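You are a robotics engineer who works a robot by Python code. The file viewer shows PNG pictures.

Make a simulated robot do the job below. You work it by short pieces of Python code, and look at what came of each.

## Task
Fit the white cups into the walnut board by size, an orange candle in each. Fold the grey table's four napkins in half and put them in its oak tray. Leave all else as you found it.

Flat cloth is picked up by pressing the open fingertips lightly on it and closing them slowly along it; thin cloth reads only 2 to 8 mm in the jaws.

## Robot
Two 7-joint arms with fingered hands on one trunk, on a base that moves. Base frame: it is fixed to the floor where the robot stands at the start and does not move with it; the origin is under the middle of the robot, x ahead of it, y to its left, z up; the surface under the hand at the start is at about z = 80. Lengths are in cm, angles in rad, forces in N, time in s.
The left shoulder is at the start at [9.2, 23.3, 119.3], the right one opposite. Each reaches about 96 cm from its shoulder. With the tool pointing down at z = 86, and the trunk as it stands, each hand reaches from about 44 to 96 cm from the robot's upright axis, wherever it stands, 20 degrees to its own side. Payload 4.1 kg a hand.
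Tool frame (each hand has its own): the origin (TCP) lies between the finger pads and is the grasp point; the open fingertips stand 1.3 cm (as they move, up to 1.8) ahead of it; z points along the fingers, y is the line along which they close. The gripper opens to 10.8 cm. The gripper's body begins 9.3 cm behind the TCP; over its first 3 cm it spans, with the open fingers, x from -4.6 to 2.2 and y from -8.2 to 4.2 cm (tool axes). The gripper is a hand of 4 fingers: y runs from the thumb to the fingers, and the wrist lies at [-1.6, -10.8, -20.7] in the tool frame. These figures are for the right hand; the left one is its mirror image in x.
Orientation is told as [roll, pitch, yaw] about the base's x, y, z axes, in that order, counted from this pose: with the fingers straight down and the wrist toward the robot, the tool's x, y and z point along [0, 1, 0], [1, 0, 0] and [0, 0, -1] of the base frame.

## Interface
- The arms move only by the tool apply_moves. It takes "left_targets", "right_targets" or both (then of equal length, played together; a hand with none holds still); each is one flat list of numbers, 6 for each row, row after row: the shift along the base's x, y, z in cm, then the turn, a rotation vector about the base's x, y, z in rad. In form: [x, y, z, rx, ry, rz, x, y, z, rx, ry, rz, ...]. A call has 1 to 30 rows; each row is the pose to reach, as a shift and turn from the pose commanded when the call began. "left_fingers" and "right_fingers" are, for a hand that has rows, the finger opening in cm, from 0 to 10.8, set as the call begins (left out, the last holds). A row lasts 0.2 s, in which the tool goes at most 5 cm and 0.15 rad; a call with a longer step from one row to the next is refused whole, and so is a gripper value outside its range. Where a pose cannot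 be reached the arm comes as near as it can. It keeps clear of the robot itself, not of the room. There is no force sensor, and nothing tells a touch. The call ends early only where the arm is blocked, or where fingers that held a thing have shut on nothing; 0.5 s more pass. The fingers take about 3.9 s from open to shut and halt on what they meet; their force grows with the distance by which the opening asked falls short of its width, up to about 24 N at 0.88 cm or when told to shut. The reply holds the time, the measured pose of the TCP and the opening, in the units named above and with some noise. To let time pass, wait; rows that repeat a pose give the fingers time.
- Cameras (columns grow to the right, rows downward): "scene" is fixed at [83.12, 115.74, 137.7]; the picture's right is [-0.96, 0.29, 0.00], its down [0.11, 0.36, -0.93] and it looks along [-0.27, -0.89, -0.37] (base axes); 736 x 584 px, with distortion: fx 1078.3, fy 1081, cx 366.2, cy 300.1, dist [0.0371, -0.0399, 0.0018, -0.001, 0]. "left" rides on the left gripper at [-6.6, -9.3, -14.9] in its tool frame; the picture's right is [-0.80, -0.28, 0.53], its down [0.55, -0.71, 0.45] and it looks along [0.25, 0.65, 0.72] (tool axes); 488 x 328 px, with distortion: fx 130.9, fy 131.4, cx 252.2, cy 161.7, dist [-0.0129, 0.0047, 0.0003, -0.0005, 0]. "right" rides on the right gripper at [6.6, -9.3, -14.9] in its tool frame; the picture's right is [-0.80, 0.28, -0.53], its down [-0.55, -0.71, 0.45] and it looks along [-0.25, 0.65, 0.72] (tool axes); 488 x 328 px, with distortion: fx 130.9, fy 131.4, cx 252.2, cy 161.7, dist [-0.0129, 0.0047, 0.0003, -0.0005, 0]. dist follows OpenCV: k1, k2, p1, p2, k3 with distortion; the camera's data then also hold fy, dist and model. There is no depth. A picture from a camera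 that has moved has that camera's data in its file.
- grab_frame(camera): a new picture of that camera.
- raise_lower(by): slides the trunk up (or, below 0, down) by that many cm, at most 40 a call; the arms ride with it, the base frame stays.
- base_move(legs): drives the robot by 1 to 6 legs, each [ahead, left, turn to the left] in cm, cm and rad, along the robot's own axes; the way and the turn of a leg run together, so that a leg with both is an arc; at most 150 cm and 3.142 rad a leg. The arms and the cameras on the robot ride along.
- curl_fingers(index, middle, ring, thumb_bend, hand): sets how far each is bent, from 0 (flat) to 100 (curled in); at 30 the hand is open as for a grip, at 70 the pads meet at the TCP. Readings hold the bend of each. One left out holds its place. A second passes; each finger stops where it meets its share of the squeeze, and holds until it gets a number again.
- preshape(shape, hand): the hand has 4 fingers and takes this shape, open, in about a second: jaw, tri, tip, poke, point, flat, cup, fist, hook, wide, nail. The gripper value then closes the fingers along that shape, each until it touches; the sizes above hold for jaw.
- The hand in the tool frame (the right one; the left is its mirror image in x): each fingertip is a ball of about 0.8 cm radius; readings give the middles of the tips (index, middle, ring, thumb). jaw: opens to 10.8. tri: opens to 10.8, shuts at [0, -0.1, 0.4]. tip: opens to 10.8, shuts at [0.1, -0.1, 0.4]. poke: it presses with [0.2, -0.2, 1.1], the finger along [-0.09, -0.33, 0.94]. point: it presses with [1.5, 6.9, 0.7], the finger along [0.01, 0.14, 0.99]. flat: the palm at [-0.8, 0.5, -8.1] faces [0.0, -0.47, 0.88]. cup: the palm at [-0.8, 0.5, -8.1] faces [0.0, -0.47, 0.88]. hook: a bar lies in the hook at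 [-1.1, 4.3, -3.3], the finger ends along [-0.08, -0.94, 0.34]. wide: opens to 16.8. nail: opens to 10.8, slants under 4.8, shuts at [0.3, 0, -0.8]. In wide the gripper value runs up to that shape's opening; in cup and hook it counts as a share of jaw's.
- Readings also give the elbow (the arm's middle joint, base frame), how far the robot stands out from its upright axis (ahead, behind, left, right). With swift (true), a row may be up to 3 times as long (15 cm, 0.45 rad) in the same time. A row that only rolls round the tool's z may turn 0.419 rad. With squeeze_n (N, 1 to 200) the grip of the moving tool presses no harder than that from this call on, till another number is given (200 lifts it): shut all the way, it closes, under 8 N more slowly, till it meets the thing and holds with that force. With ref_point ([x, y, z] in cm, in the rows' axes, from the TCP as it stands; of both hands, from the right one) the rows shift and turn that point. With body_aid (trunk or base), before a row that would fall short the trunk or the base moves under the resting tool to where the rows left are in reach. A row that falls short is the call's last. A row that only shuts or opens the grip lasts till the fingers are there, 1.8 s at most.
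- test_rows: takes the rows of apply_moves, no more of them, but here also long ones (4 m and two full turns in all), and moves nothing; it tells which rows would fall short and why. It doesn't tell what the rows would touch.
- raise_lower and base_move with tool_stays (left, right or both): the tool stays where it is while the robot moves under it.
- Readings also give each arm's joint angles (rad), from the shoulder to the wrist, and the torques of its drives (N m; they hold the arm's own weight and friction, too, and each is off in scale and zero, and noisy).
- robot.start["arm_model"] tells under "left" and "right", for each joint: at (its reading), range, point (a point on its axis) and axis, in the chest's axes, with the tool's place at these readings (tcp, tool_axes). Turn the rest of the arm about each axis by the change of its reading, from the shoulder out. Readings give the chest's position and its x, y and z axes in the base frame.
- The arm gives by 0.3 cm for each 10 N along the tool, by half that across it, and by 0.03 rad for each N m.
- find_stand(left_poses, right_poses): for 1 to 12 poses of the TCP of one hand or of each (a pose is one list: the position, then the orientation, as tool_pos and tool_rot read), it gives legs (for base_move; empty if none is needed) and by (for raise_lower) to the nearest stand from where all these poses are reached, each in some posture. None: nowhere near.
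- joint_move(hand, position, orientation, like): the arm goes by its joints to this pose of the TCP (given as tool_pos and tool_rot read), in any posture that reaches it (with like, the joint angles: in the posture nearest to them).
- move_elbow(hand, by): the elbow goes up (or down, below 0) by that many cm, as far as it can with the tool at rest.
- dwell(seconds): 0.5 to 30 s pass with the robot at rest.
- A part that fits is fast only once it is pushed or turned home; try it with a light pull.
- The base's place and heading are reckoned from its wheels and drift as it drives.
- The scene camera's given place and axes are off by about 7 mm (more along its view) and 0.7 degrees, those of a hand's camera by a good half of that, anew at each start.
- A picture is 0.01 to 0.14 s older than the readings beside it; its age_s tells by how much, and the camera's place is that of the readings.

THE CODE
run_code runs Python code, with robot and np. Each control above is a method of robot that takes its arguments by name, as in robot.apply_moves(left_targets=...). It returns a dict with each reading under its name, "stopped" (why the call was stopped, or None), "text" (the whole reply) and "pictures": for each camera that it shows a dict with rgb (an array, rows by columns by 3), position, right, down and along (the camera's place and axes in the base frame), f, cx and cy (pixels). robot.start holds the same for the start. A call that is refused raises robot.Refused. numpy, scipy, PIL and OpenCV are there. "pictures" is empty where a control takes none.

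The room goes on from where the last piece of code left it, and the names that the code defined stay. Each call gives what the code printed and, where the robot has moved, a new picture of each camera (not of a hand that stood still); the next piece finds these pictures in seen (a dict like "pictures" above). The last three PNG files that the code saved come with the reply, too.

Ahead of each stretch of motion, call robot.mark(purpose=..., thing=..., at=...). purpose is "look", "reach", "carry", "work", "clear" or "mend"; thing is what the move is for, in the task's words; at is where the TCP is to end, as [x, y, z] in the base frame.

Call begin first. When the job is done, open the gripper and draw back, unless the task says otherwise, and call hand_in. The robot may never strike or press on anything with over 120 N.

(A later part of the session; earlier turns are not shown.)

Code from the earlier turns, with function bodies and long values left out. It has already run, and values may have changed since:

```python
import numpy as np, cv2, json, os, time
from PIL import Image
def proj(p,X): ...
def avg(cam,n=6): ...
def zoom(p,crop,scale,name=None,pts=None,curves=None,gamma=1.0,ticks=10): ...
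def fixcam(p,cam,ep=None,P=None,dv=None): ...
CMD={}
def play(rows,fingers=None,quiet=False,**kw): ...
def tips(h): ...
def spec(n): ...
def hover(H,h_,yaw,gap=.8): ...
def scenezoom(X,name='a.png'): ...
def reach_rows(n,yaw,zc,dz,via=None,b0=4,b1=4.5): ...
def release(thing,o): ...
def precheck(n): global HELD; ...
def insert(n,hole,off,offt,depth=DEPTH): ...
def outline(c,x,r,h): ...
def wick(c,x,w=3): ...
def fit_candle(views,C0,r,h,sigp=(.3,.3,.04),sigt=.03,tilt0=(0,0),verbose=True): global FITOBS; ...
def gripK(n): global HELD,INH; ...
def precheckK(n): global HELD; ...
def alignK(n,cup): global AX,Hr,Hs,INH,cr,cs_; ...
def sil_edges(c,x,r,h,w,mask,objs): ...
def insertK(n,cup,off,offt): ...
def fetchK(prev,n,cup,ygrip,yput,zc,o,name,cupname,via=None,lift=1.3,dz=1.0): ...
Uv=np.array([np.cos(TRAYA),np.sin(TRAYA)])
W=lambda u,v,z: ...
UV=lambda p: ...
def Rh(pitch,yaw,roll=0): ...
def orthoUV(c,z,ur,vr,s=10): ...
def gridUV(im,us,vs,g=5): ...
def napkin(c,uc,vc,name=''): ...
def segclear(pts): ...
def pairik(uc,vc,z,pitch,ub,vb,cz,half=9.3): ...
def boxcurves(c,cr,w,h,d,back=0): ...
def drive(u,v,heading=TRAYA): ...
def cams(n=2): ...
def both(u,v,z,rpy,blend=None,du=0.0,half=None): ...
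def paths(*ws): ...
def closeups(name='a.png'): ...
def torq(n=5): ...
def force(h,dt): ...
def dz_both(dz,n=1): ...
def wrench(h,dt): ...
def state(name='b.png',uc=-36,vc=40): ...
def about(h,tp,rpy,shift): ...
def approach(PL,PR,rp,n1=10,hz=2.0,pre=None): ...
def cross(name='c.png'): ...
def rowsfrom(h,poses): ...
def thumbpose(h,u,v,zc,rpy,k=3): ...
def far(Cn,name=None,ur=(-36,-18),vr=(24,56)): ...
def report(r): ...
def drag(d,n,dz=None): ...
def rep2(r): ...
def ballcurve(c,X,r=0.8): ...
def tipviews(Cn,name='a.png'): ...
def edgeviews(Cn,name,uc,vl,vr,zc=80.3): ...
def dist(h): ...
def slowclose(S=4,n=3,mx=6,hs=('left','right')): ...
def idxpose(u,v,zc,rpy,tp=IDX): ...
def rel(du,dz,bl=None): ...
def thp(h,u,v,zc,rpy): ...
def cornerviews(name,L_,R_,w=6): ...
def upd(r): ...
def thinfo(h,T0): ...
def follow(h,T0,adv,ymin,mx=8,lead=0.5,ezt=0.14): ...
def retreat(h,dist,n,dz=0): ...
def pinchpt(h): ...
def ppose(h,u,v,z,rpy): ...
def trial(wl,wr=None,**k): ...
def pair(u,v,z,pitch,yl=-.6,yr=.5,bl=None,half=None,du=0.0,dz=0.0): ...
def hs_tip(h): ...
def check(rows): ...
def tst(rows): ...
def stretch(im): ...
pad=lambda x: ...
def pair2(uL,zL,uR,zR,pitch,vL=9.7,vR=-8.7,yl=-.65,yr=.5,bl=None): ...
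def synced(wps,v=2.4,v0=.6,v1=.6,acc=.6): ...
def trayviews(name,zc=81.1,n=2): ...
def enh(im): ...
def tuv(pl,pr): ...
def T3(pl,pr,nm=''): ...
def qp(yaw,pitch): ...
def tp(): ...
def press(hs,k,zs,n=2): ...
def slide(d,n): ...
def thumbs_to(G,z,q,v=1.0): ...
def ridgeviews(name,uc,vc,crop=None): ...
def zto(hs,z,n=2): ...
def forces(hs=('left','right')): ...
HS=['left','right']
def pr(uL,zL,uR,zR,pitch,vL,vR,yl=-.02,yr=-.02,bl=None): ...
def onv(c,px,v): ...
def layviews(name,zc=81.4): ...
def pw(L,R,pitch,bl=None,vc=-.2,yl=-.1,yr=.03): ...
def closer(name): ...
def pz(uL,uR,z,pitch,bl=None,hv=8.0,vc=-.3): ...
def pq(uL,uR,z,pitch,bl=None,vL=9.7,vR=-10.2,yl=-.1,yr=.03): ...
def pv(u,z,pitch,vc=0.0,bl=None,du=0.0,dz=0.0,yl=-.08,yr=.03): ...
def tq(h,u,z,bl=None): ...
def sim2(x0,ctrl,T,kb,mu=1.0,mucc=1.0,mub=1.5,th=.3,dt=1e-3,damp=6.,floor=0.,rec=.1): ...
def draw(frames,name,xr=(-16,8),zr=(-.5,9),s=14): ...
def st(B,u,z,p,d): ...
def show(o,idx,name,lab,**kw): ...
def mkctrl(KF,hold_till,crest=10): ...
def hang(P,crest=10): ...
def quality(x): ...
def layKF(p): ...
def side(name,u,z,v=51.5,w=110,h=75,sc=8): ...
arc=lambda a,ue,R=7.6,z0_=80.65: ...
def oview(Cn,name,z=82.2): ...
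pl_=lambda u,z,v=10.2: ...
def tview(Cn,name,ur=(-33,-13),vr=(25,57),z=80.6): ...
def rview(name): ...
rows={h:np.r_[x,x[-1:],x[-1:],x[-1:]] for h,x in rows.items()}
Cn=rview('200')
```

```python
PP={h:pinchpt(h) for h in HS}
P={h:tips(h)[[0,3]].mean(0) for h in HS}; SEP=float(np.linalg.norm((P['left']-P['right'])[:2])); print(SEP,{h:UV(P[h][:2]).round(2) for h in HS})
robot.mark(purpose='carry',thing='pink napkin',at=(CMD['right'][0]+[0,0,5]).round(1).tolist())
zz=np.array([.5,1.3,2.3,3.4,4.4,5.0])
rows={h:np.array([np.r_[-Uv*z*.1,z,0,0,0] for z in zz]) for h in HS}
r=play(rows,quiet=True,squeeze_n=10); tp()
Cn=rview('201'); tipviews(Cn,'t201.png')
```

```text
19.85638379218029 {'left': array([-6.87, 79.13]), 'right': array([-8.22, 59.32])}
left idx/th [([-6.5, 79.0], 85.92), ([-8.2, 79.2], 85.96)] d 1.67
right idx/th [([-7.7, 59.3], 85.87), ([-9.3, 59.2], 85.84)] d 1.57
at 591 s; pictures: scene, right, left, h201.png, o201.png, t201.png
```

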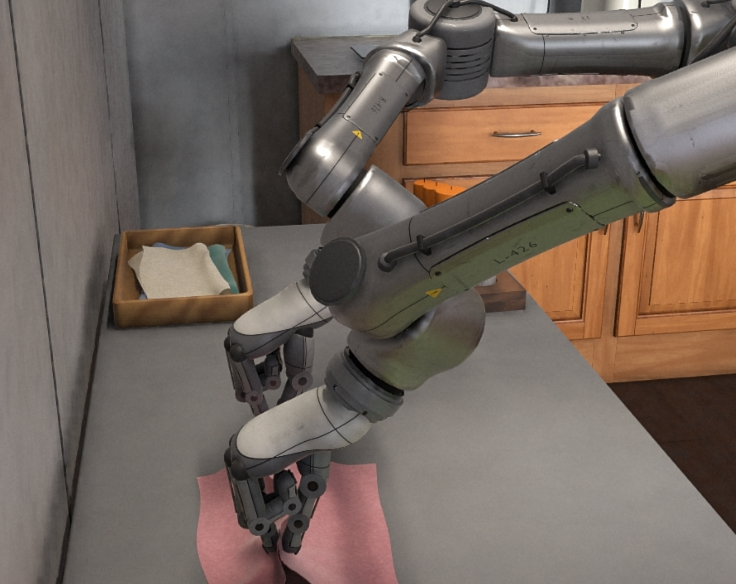

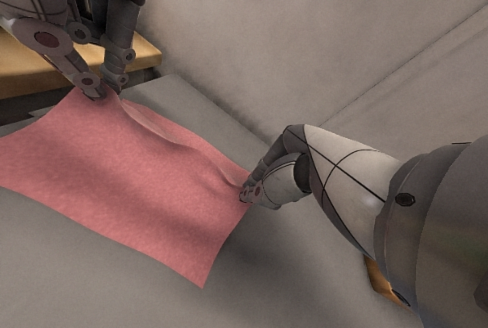

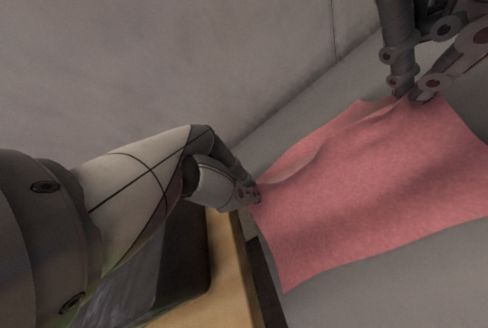

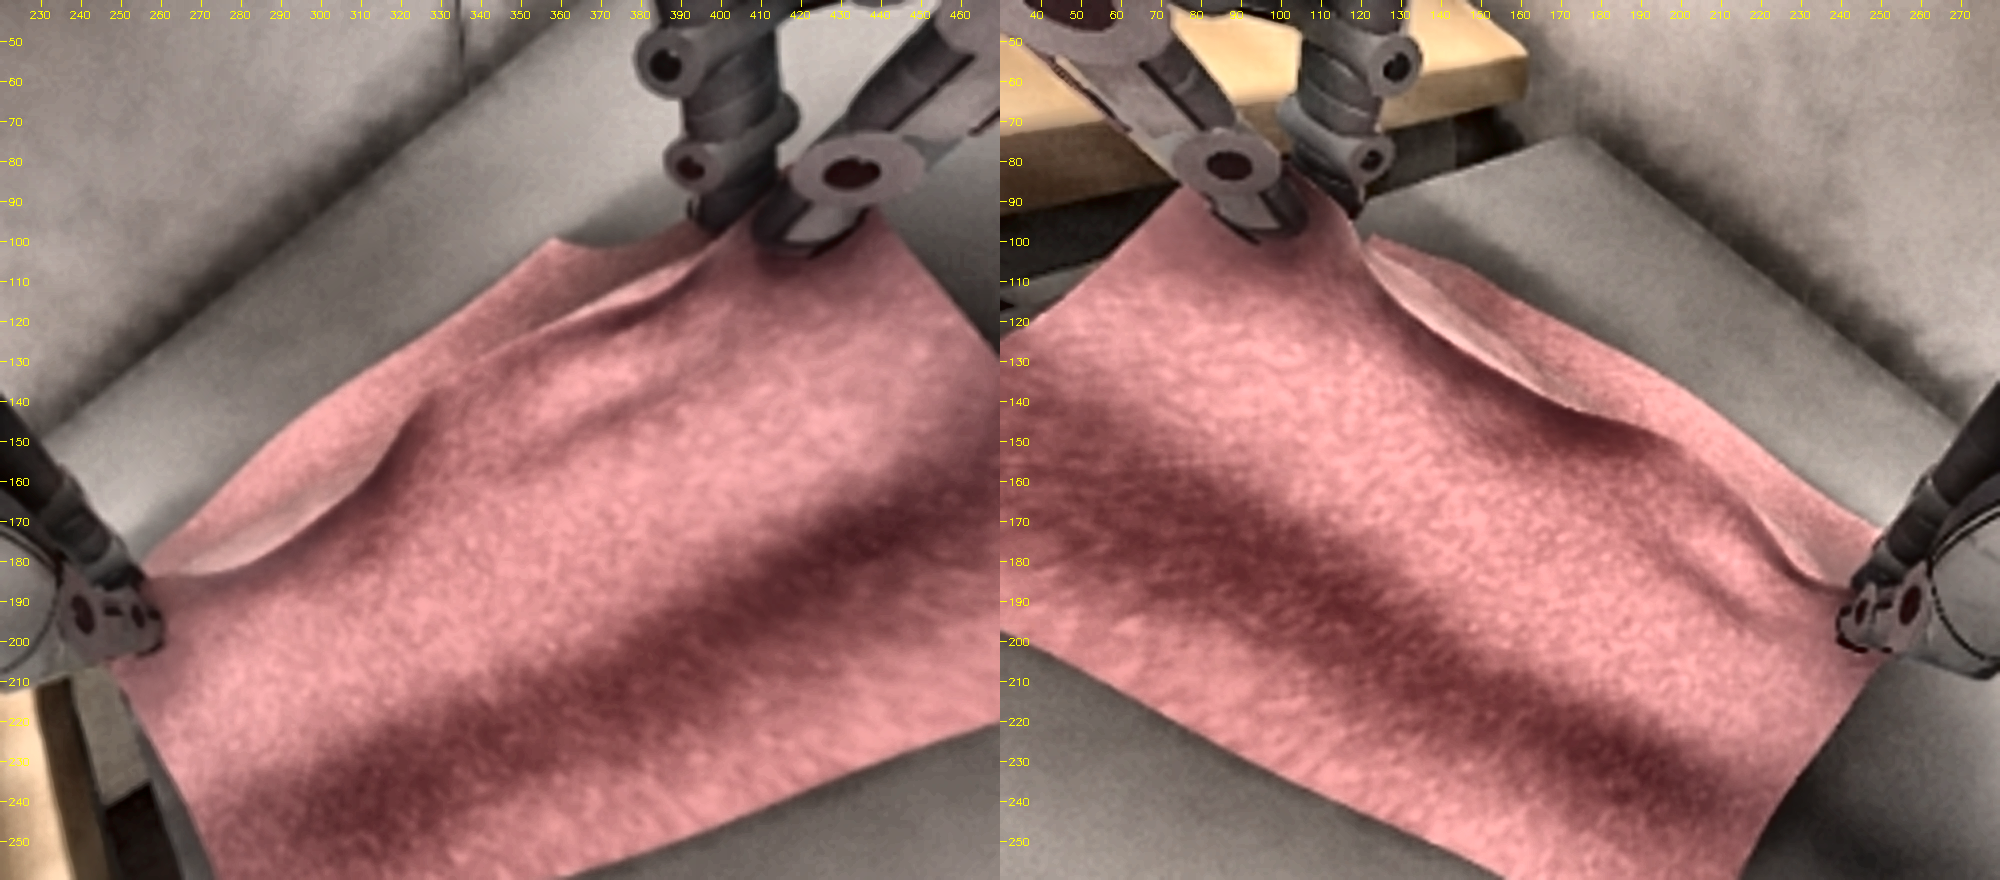

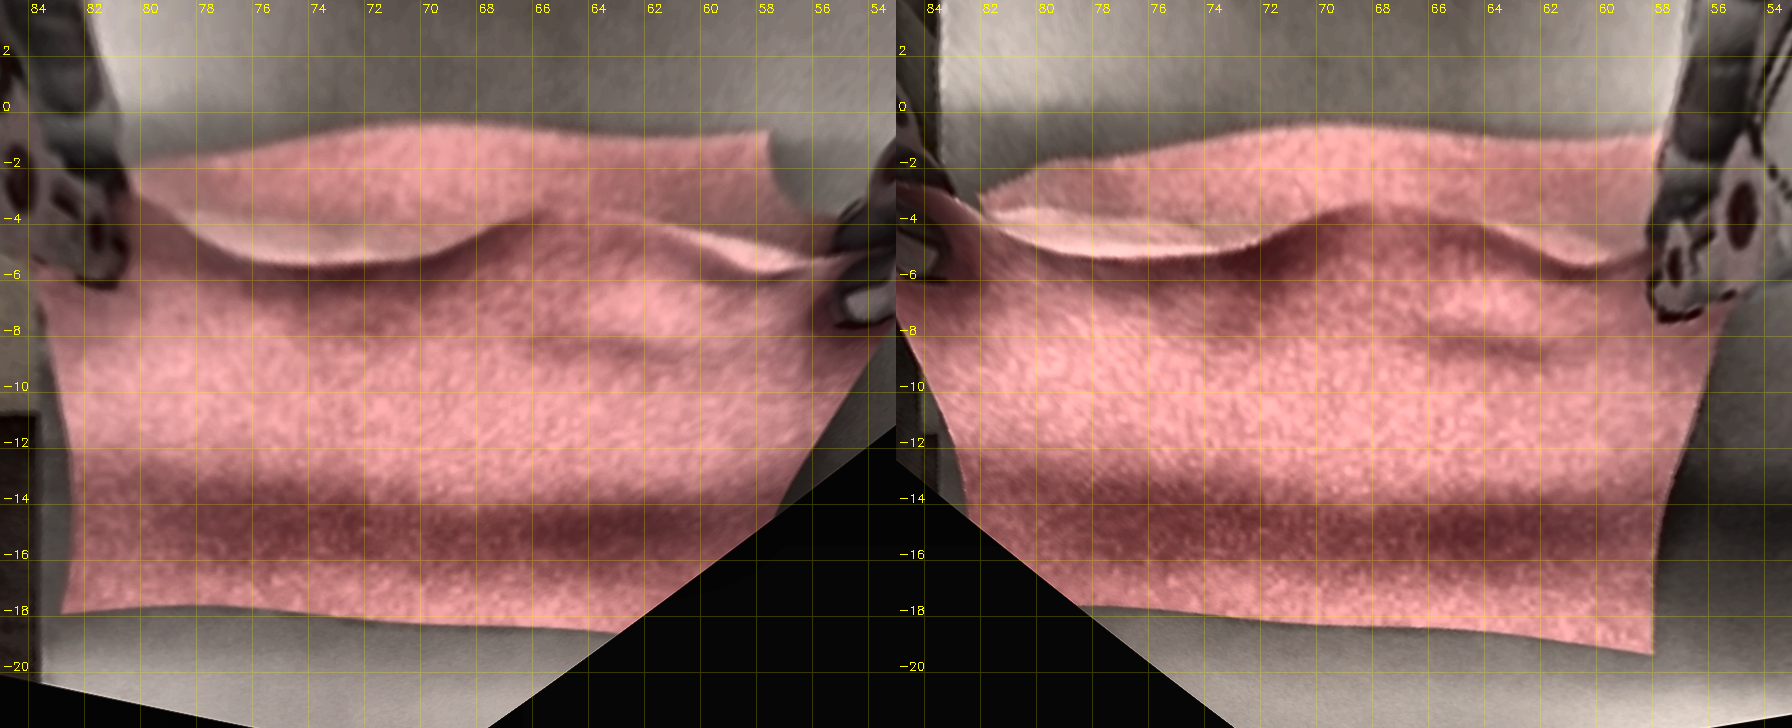

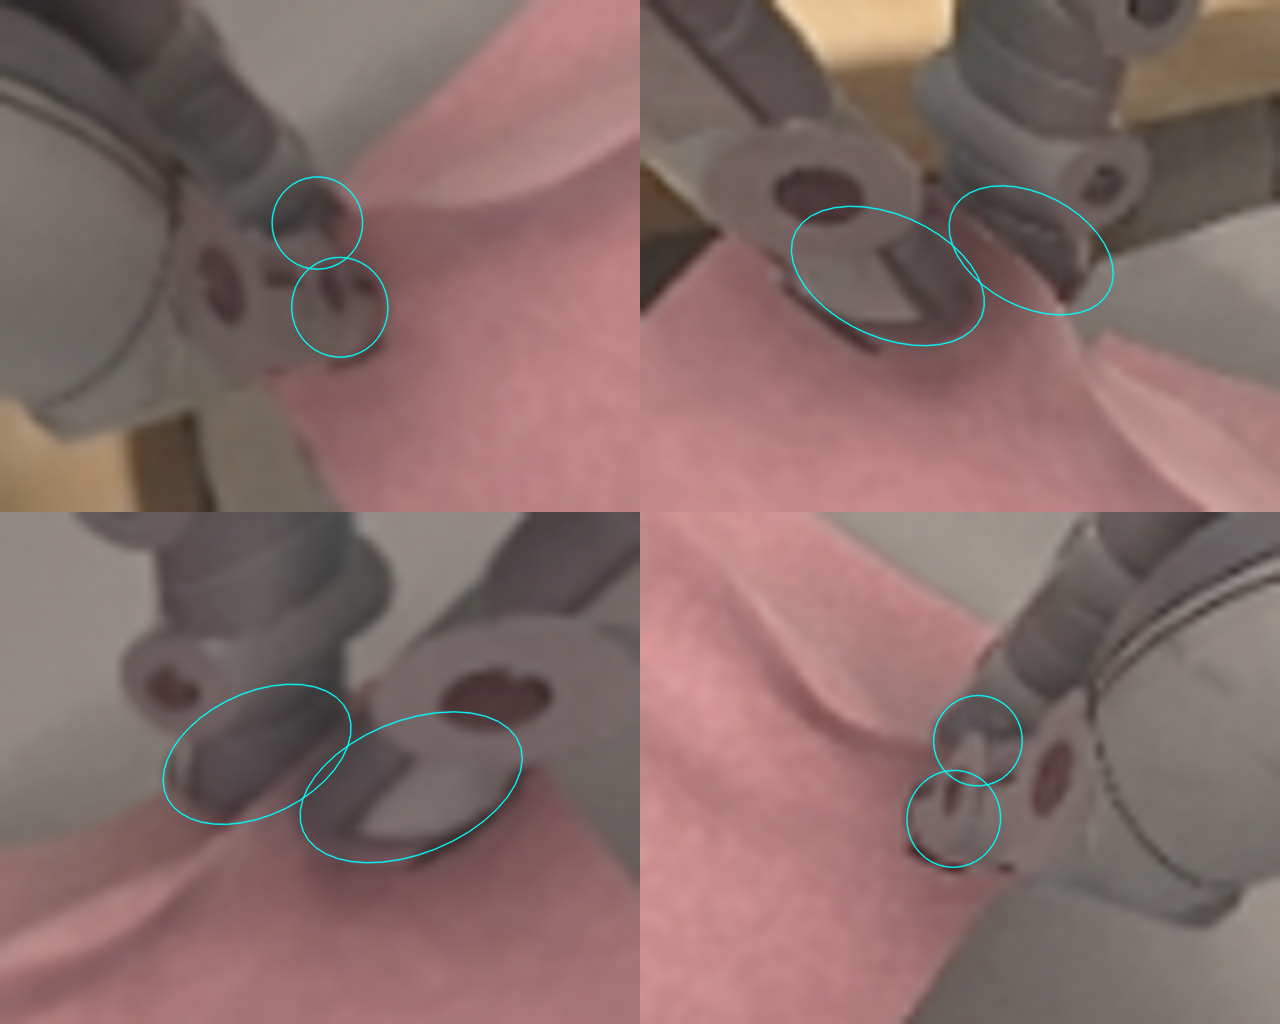

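```python
PP={h:pinchpt(h) for h in HS}; SEP=19.9
wps=[pw((-8.5,92),(-9.2,92),.05,3,vc=68.8,yl=-.05,yr=.02),pw((-11,98),(-11.2,98),.1,3,vc=65,yl=-.07,yr=.03),pw((-12,99),(-12,99),.15,None,vc=54,yl=-.08,yr=.03)]
rows=synced(wps,v=2.2); print(len(rows['left'])); print(tst(rows))
robot.mark(purpose='carry',thing='pink napkin',at=(CMD['right'][0]+rows['right'][-1,:3]).round(1).tolist())
r=play(rows,quiet=True); tp()
c=side('s202.png',-12,92,v=54,w=120,h=130,sc=5)
Cn=cams(4); Cn['scene']=c
Image.fromarray(np.concatenate([enh(zoom(Cn['left'],(180,40,470,300),3,None,gamma=1.0)),enh(zoom(Cn['right'],(30,40,320,300),3,None,gamma=1.0))],1)).save('h202.png')
```

```text
13
13 every row is in reach
True
left idx/th [([-11.1, 63.9], 99.09), ([-12.8, 64.2], 98.93)] d 1.72
right idx/th [([-11.3, 44.2], 99.08), ([-12.8, 44.1], 98.86)] d 1.57
at 594 s; pictures: scene, right, left, s202.png, h202.png
```

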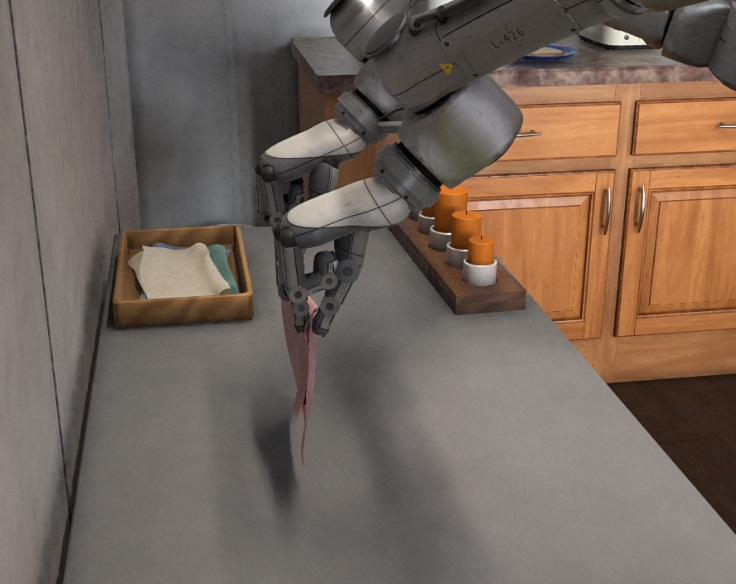

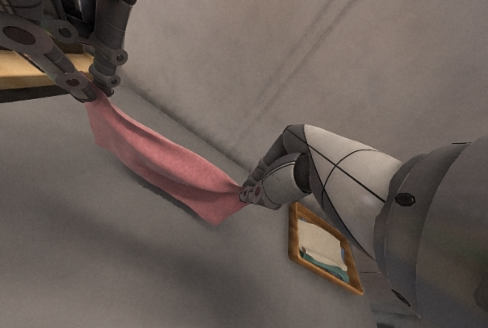

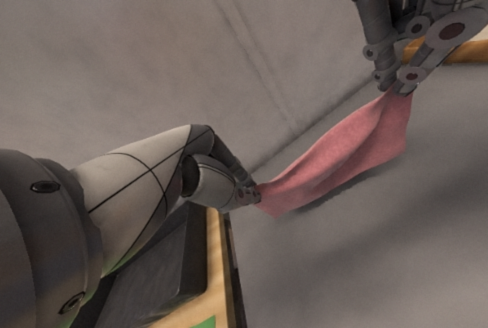

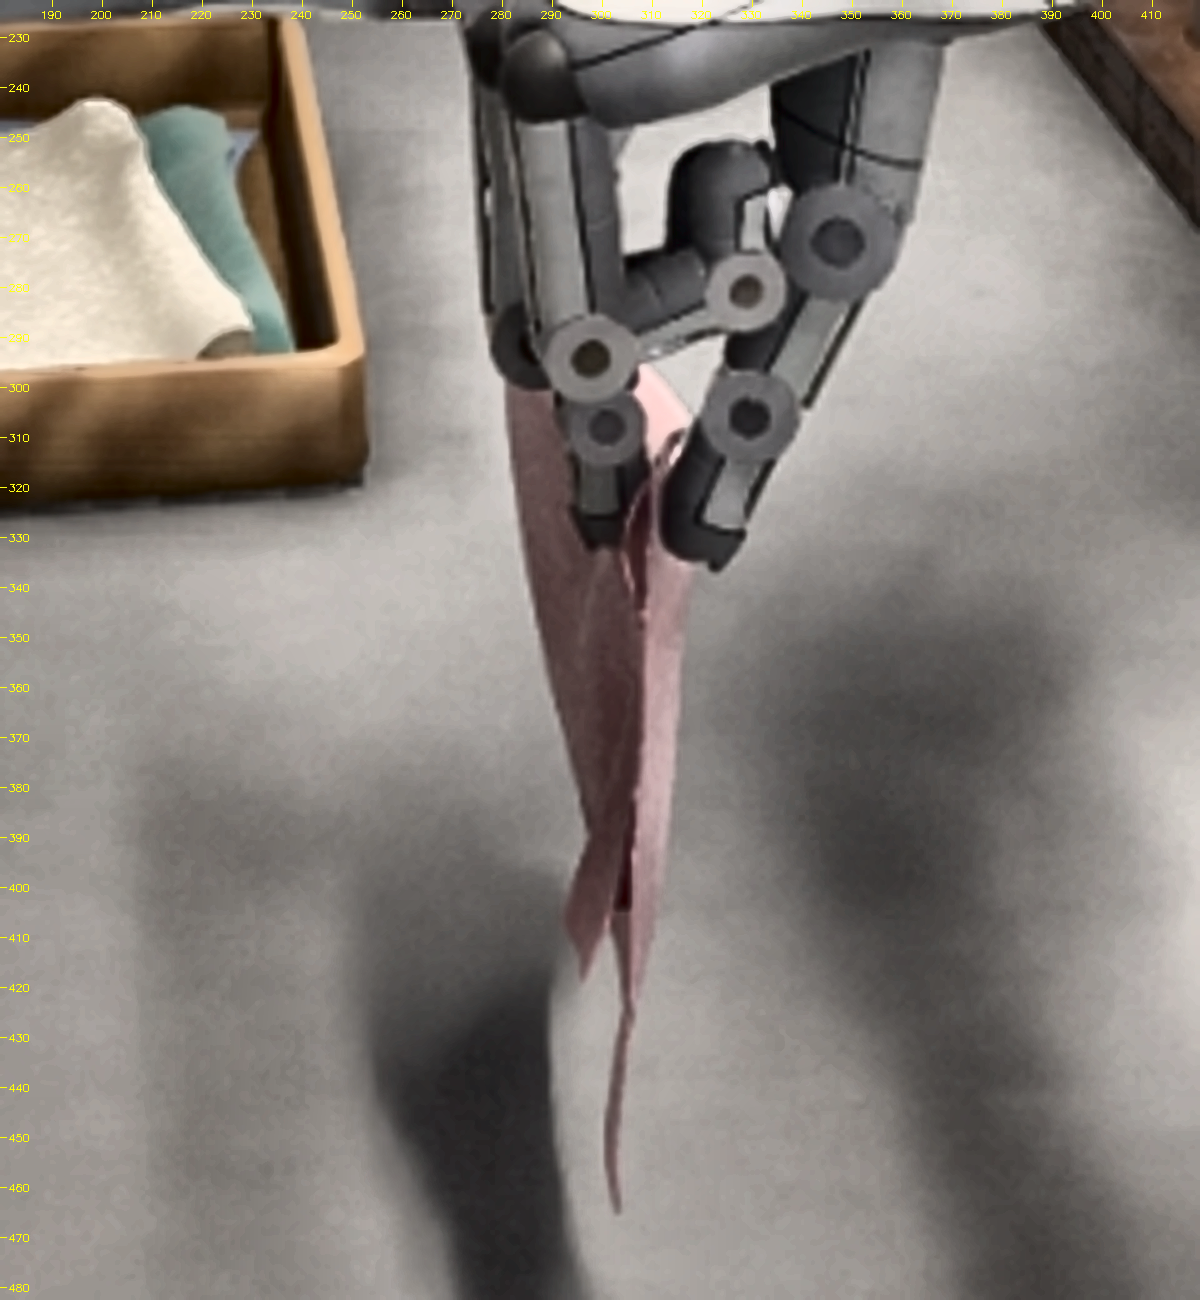

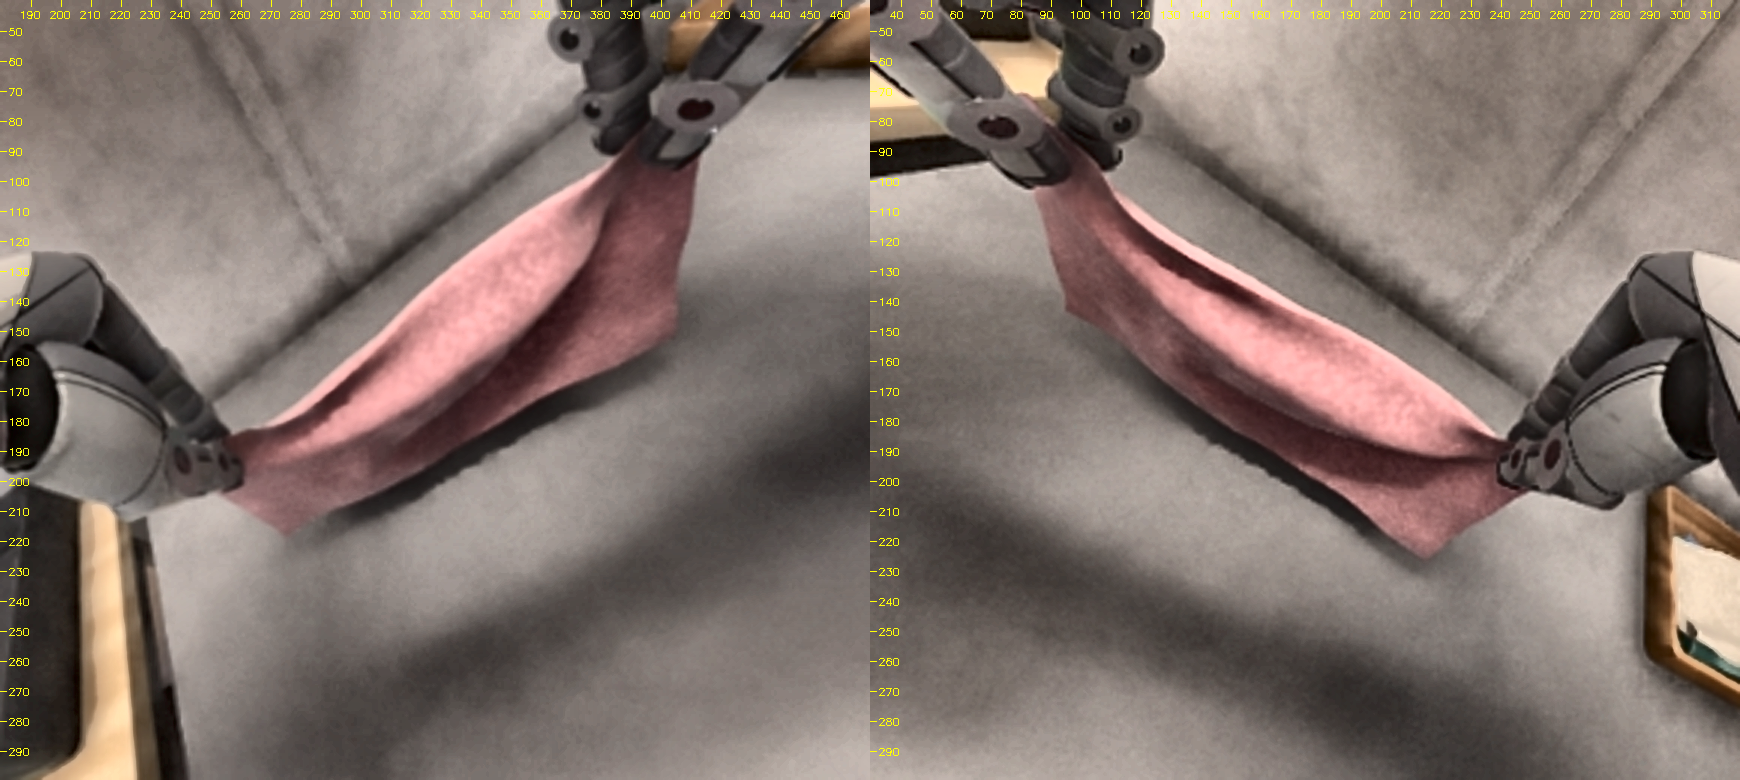

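```python
A=T3((275,217),(95.5,143),'near-left'); B=T3((404,150),(215,225),'near-right')
for X in (A,B): print(proj(c,X))
for px in [(303,465),(296,418.5),(314,309)]: print(px,onv(c,px,UV(A[:2])[1]),onv(c,px,66))
for px in [(304,405),(303,409)]: print(px,onv(c,px,UV(B[:2])[1]))
Image.fromarray(enh(zoom(c,(270,370,330,470),12,None,gamma=.8,ticks=10))).save('s203.png')
```

```text
near-left [-11.   66.8] 87.15 [array([0.4, 0.5]), array([ 0.6, -0.6])]
near-right [-13.35  42.94] 86.96 [array([0., 0.]), array([ 0., -0.])]
[306.11297049 458.45559732]
[302.4583474  353.57197515]
(303, 465) [-10.7   66.8   86.49] [-10.78  66.    86.02]
(296, 418.5) [-10.15  66.8   91.42] [-10.22  66.    90.99]
(314, 309) [-11.98  66.8  102.14] [-12.07  66.   101.81]
(304, 405) [-13.4   42.94  80.4 ]
(303, 409) [-13.27  42.94  79.89]
at 594 s; pictures: s203.png
```

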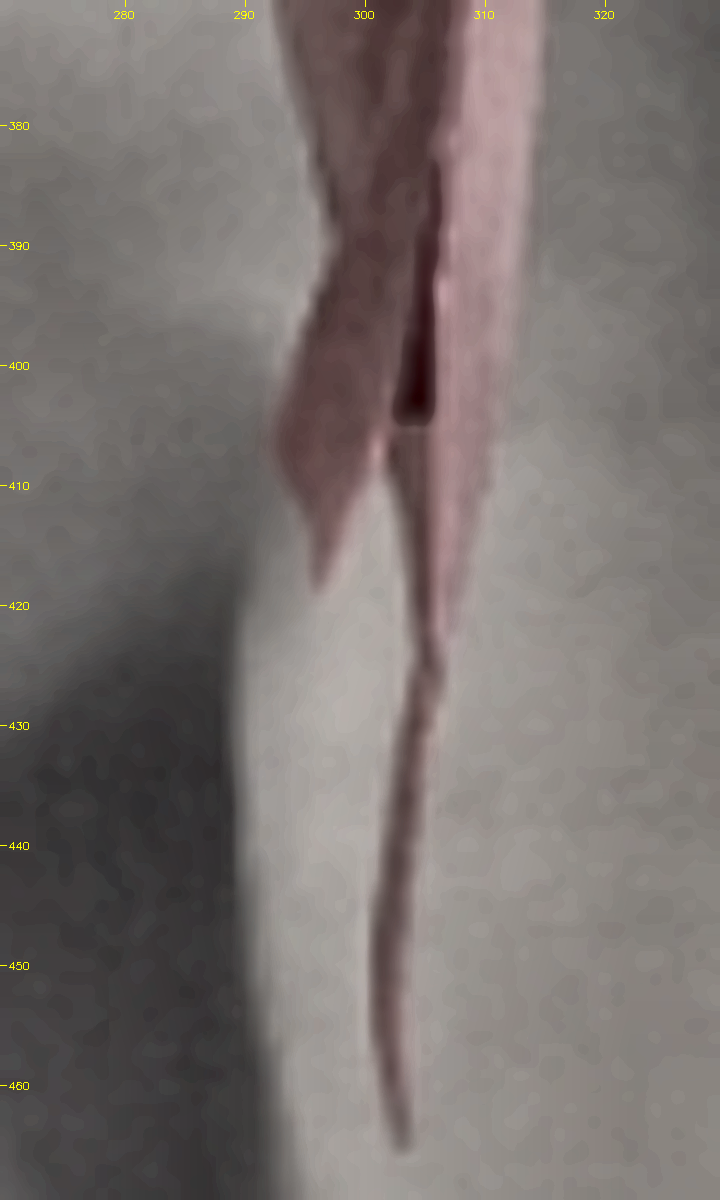

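```python
robot.mark(purpose='carry',thing='pink napkin',at=(W(-12.3,7.3,99.5)).round(1).tolist())
r=drive(-81.2,18); tp()
Cn=cams(4); oview(Cn,'o204.png',z=84.0)
c=fixcam(avg('scene',6),'scene')
```

```text
t=597.0 stopped=None base=[-12.59, -12.36, -0.124]
 left pos [57.15, -11.48, 99.43] rot [0.01, -0.148, -0.203] open 0.0 bend [67.0, 100.0, 100.0, 70.0] q [ 1.97  0.86 -1.94  1.7  -2.    0.81 -1.68]
 right pos [54.76, -31.47, 99.54] rot [-0.007, -0.148, -0.091] open 0.0 bend [68.0, 100.0, 100.0, 70.0] q [ 1.69  0.94 -1.54  1.72 -2.11  1.08 -1.82]
 base uv [-81.2  17.1]
left idx/th [([-11.4, 25.7], 99.04), ([-13.1, 26.1], 98.88)] d 1.72
right idx/th [([-11.5, 6.1], 99.11), ([-13.1, 6.0], 98.89)] d 1.57
at 597 s; pictures: scene, right, left, o204.png
```

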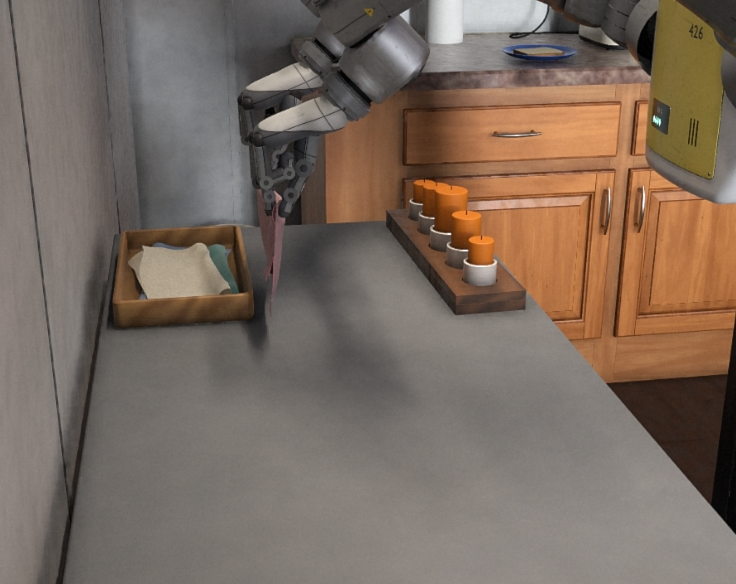

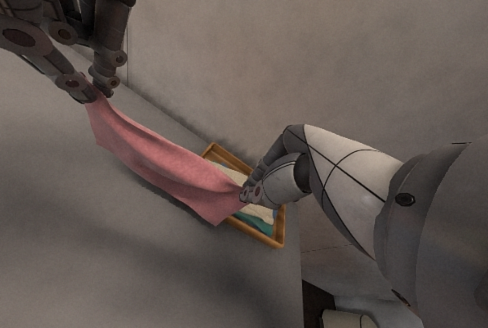

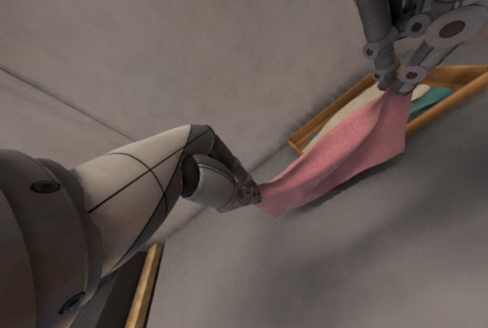

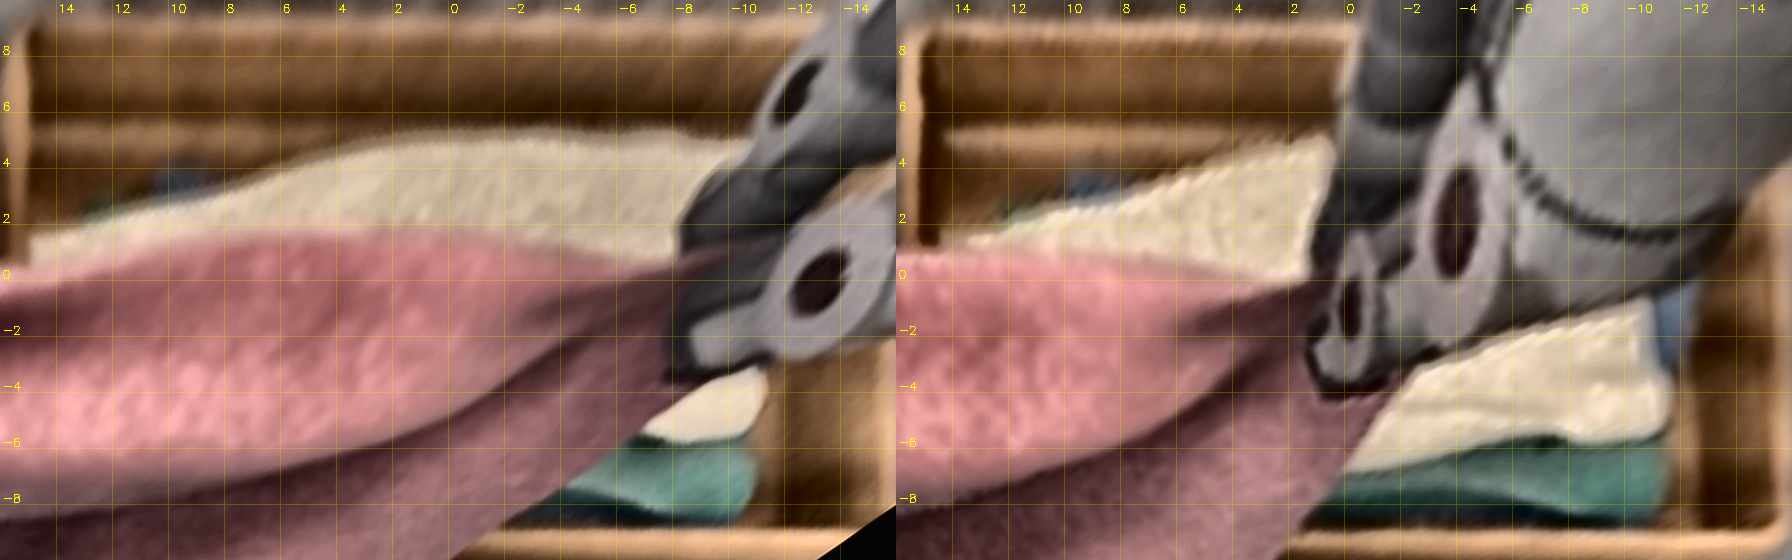

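```python
PP={h:pinchpt(h) for h in HS}; SEP=19.8; VC=-.3
wps=[pw((-3,99.8),(-2,99.8),.25,4,vc=2.5,yl=-.03,yr=.06),
     pw((4.2,98),(6.3,98),.4,1.2,vc=VC,yl=0,yr=.1),
     pw((4.2,95.0),(6.3,95.4),.4,.6,vc=VC,yl=0,yr=.1),
     pw((2.8,93.2),(4.9,93.9),.35,.6,vc=VC,yl=0,yr=.1),
     pw((2.2,91.5),(4.3,93.4),.3,None,vc=VC,yl=0,yr=.1)]
rows=synced(wps,v=2.0,v1=.4,acc=.35); print(len(rows['left'])); ok=tst(rows); print(check(rows))
```

```text
20
20 every row is in reach
{'left': 'umax 7.0 rim 8.1 cand 21.3', 'right': 'umax 9.1 rim 9.5 cand 21.6'} cams 7.7
None
at 597 s; pictures: scene
```

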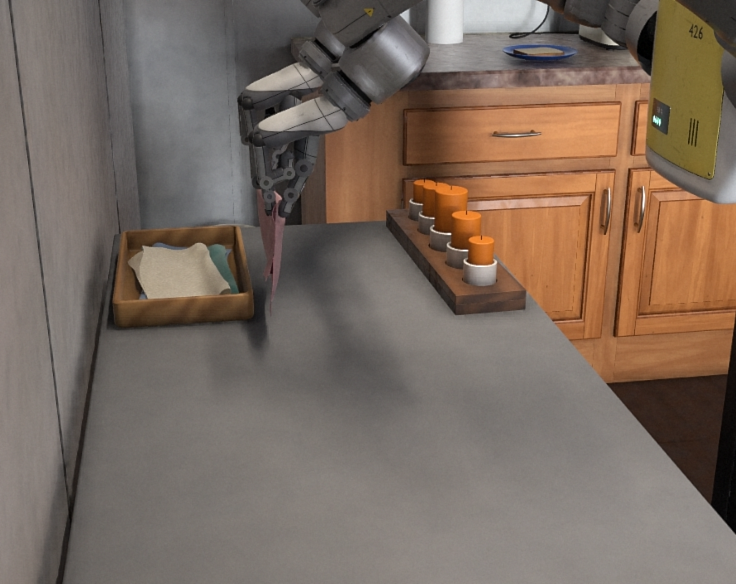

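```python
robot.mark(purpose='carry',thing='pink napkin',at=(CMD['right'][0]+rows['right'][-1,:3]).round(1).tolist())
r=play(rows,quiet=True); tp()
c=side('s205.png',0,87,v=0,w=75,h=65,sc=9)
Cn=cams(4); Cn['scene']=c
Image.fromarray(np.concatenate([enh(zoom(Cn['left'],(200,40,490,300),3,None,gamma=1.0)),enh(zoom(Cn['right'],(10,40,300,300),3,None,gamma=1.0))],1)).save('h205.png')
oview(Cn,'o205.png',z=83.2)
```

```text
left idx/th [([3.0, 9.6], 91.77), ([1.4, 9.8], 91.35)] d 1.72
right idx/th [([5.0, -9.9], 93.65), ([3.6, -10.2], 93.22)] d 1.48
at 602 s; pictures: scene, right, left, s205.png, h205.png, o205.png
```

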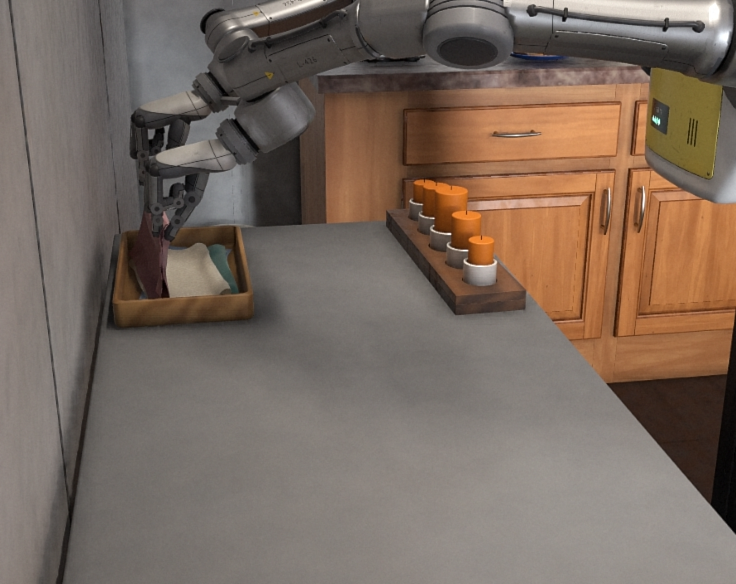

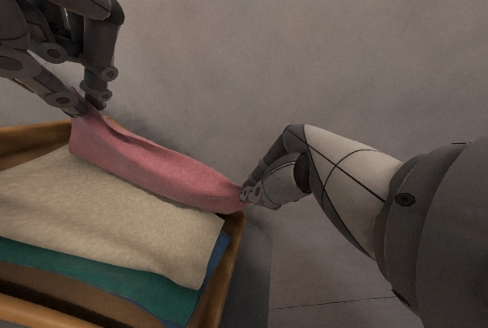

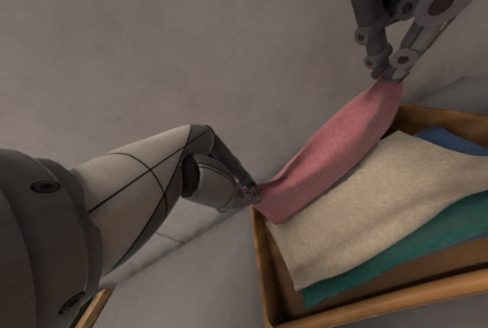

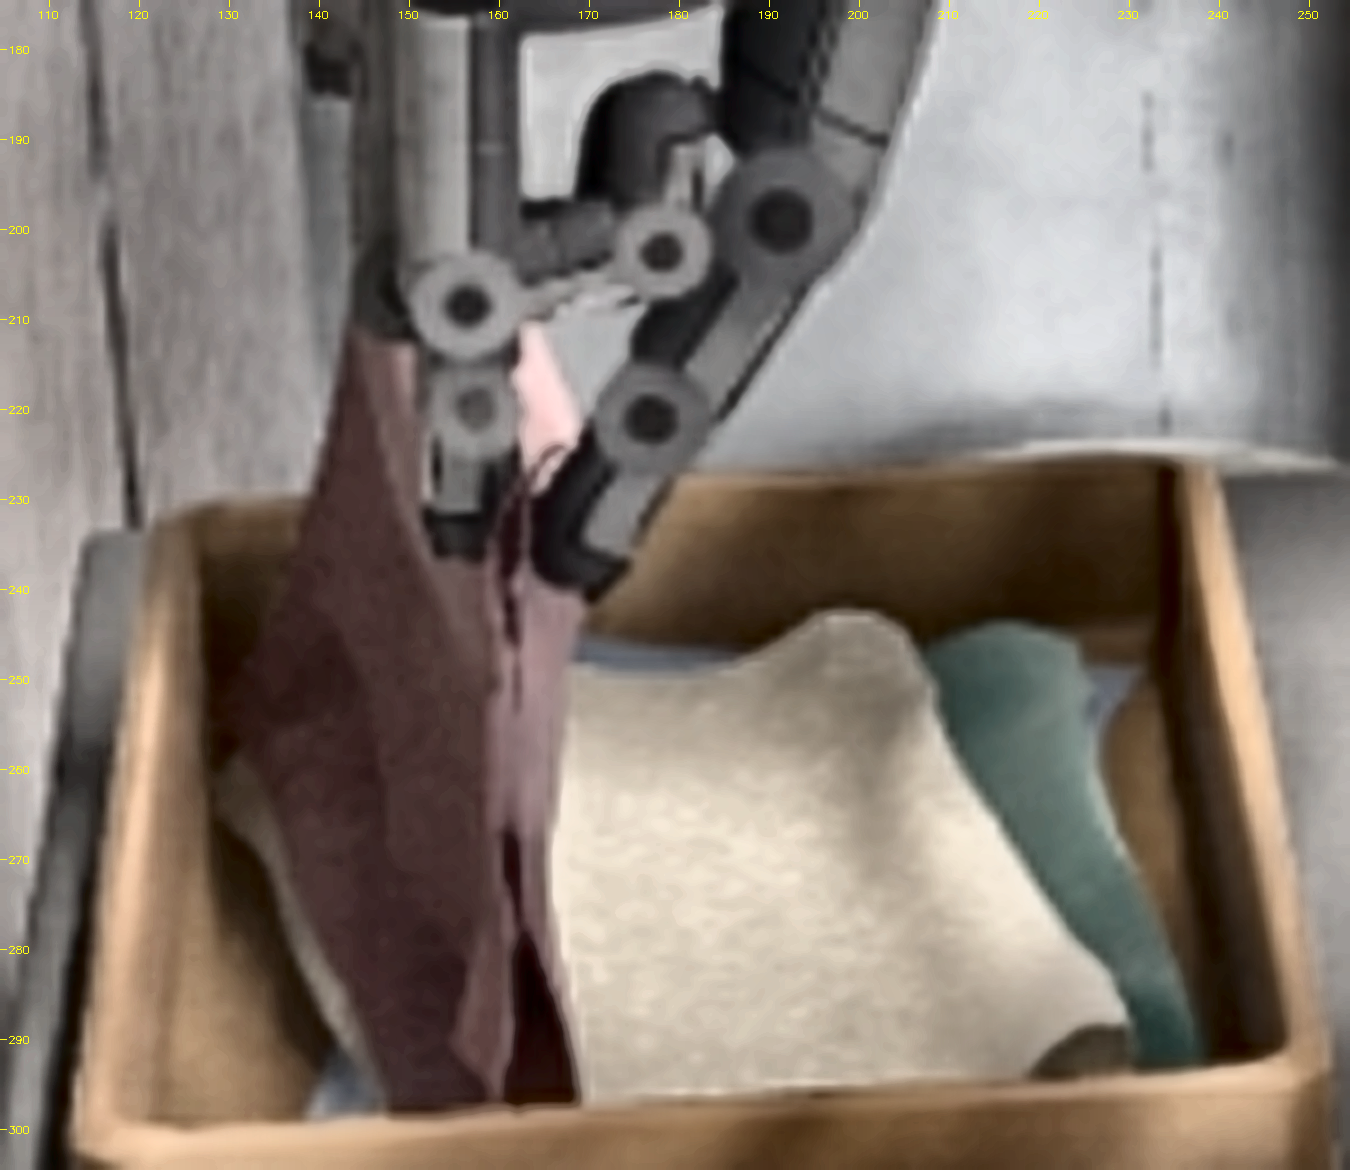

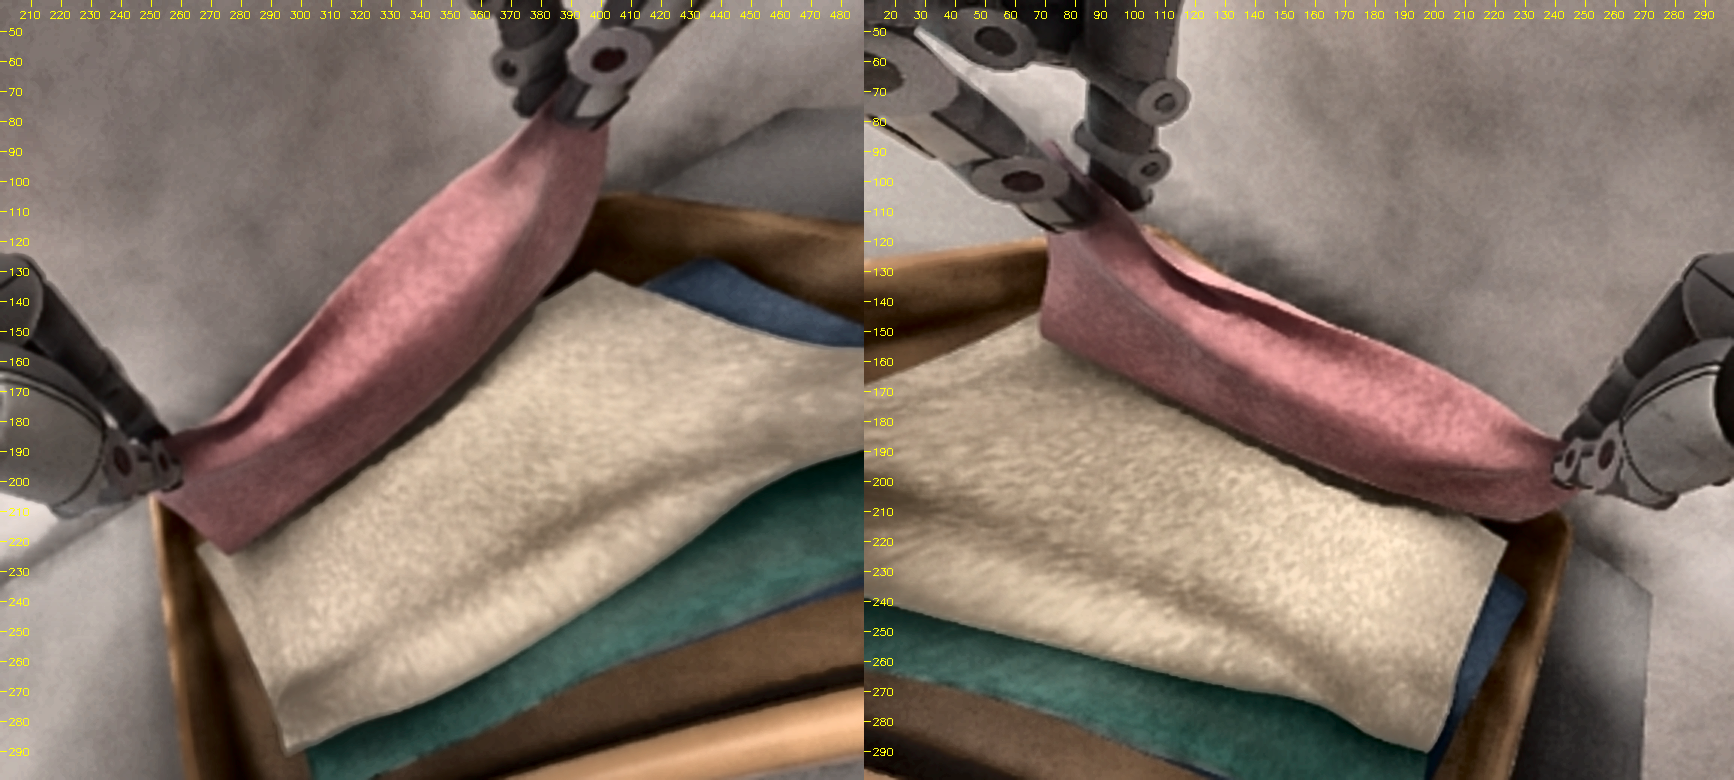

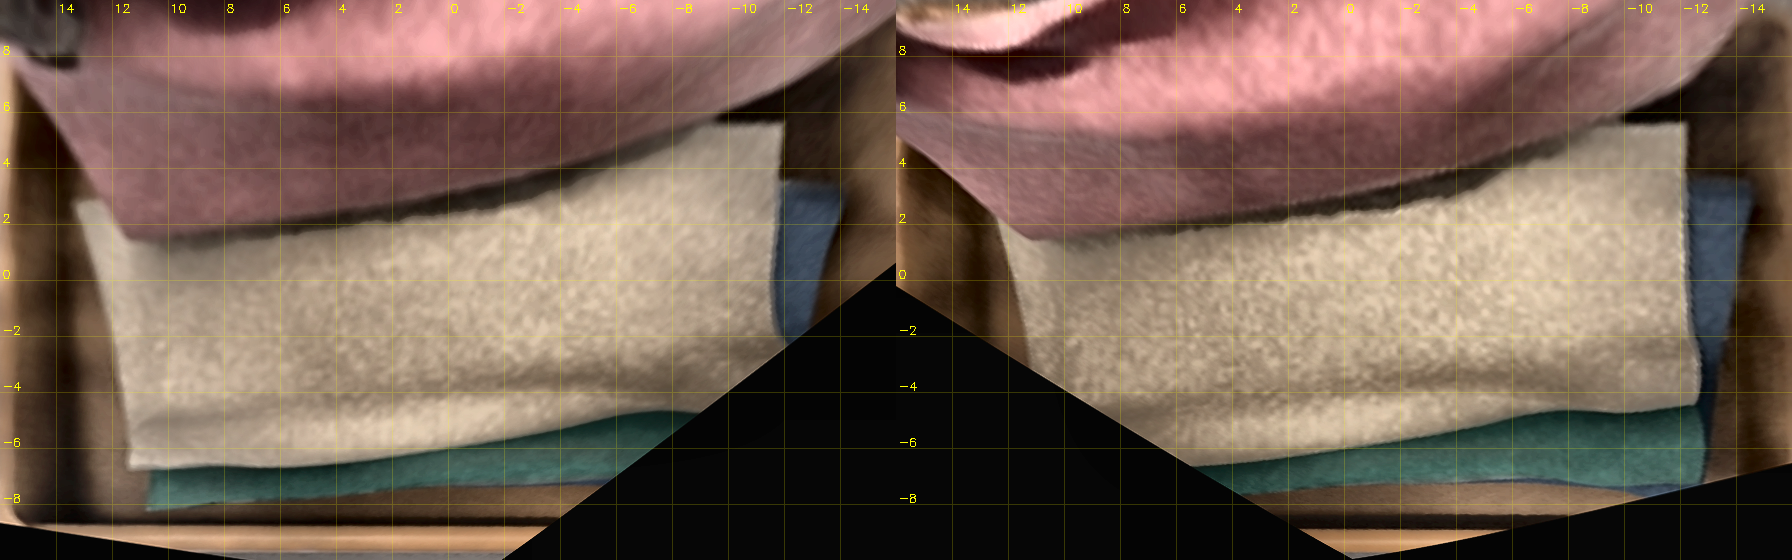

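```python
c=fixcam(avg('scene',16),'scene'); Cn['scene']=c
im=zoom(c,(120,230,180,305),16,None,gamma=.6,ticks=5)
Image.fromarray(enh(im)).save('s206.png')
for px,v in [((158,296),12.3),((155,291),10),((146,297),6),((141,282),0),((135,263),-7),((130,255),-11.5),((169,297),12),((162,278),12)]: print(px,v,onv(c,px,v))
for u,v,z in [(5,12,83),(5,6,83),(5,0,83.3),(6,-6,83.3),(7,-11.5,83.3),(5,-11.5,83.3)]: print((u,v,z),proj(c,W(u,v,z)).round(1))
for h in HS: print(h,[proj(c,t).round(1) for t in tips(h)[[0,3]]])
```

```text
(158, 296) 12.3 [ 3.42 12.3  83.18]
(155, 291) 10 [ 3.87 10.   83.07]
(146, 297) 6 [ 5.36  6.   80.7 ]
(141, 282) 0 [ 6.2   0.   80.83]
(135, 263) -7 [ 7.24 -7.   81.42]
(130, 255) -11.5 [  8.16 -11.5   81.23]
(169, 297) 12 [ 1.94 12.   82.82]
(162, 278) 12 [ 2.71 12.   85.69]
(5, 12, 83) [146.5 297.1]
(5, 6, 83) [147.4 282. ]
(5, 0, 83.3) [148. 266.]
(6, -6, 83.3) [142.1 253.2]
(7, -11.5, 83.3) [136.4 242.3]
(5, -11.5, 83.3) [149.3 241.6]
left [array([156.6, 230.8]), array([168.9, 233.6])]
right [array([144.5, 180.9]), array([153.9, 182.8])]
at 602 s; pictures: s206.png
```

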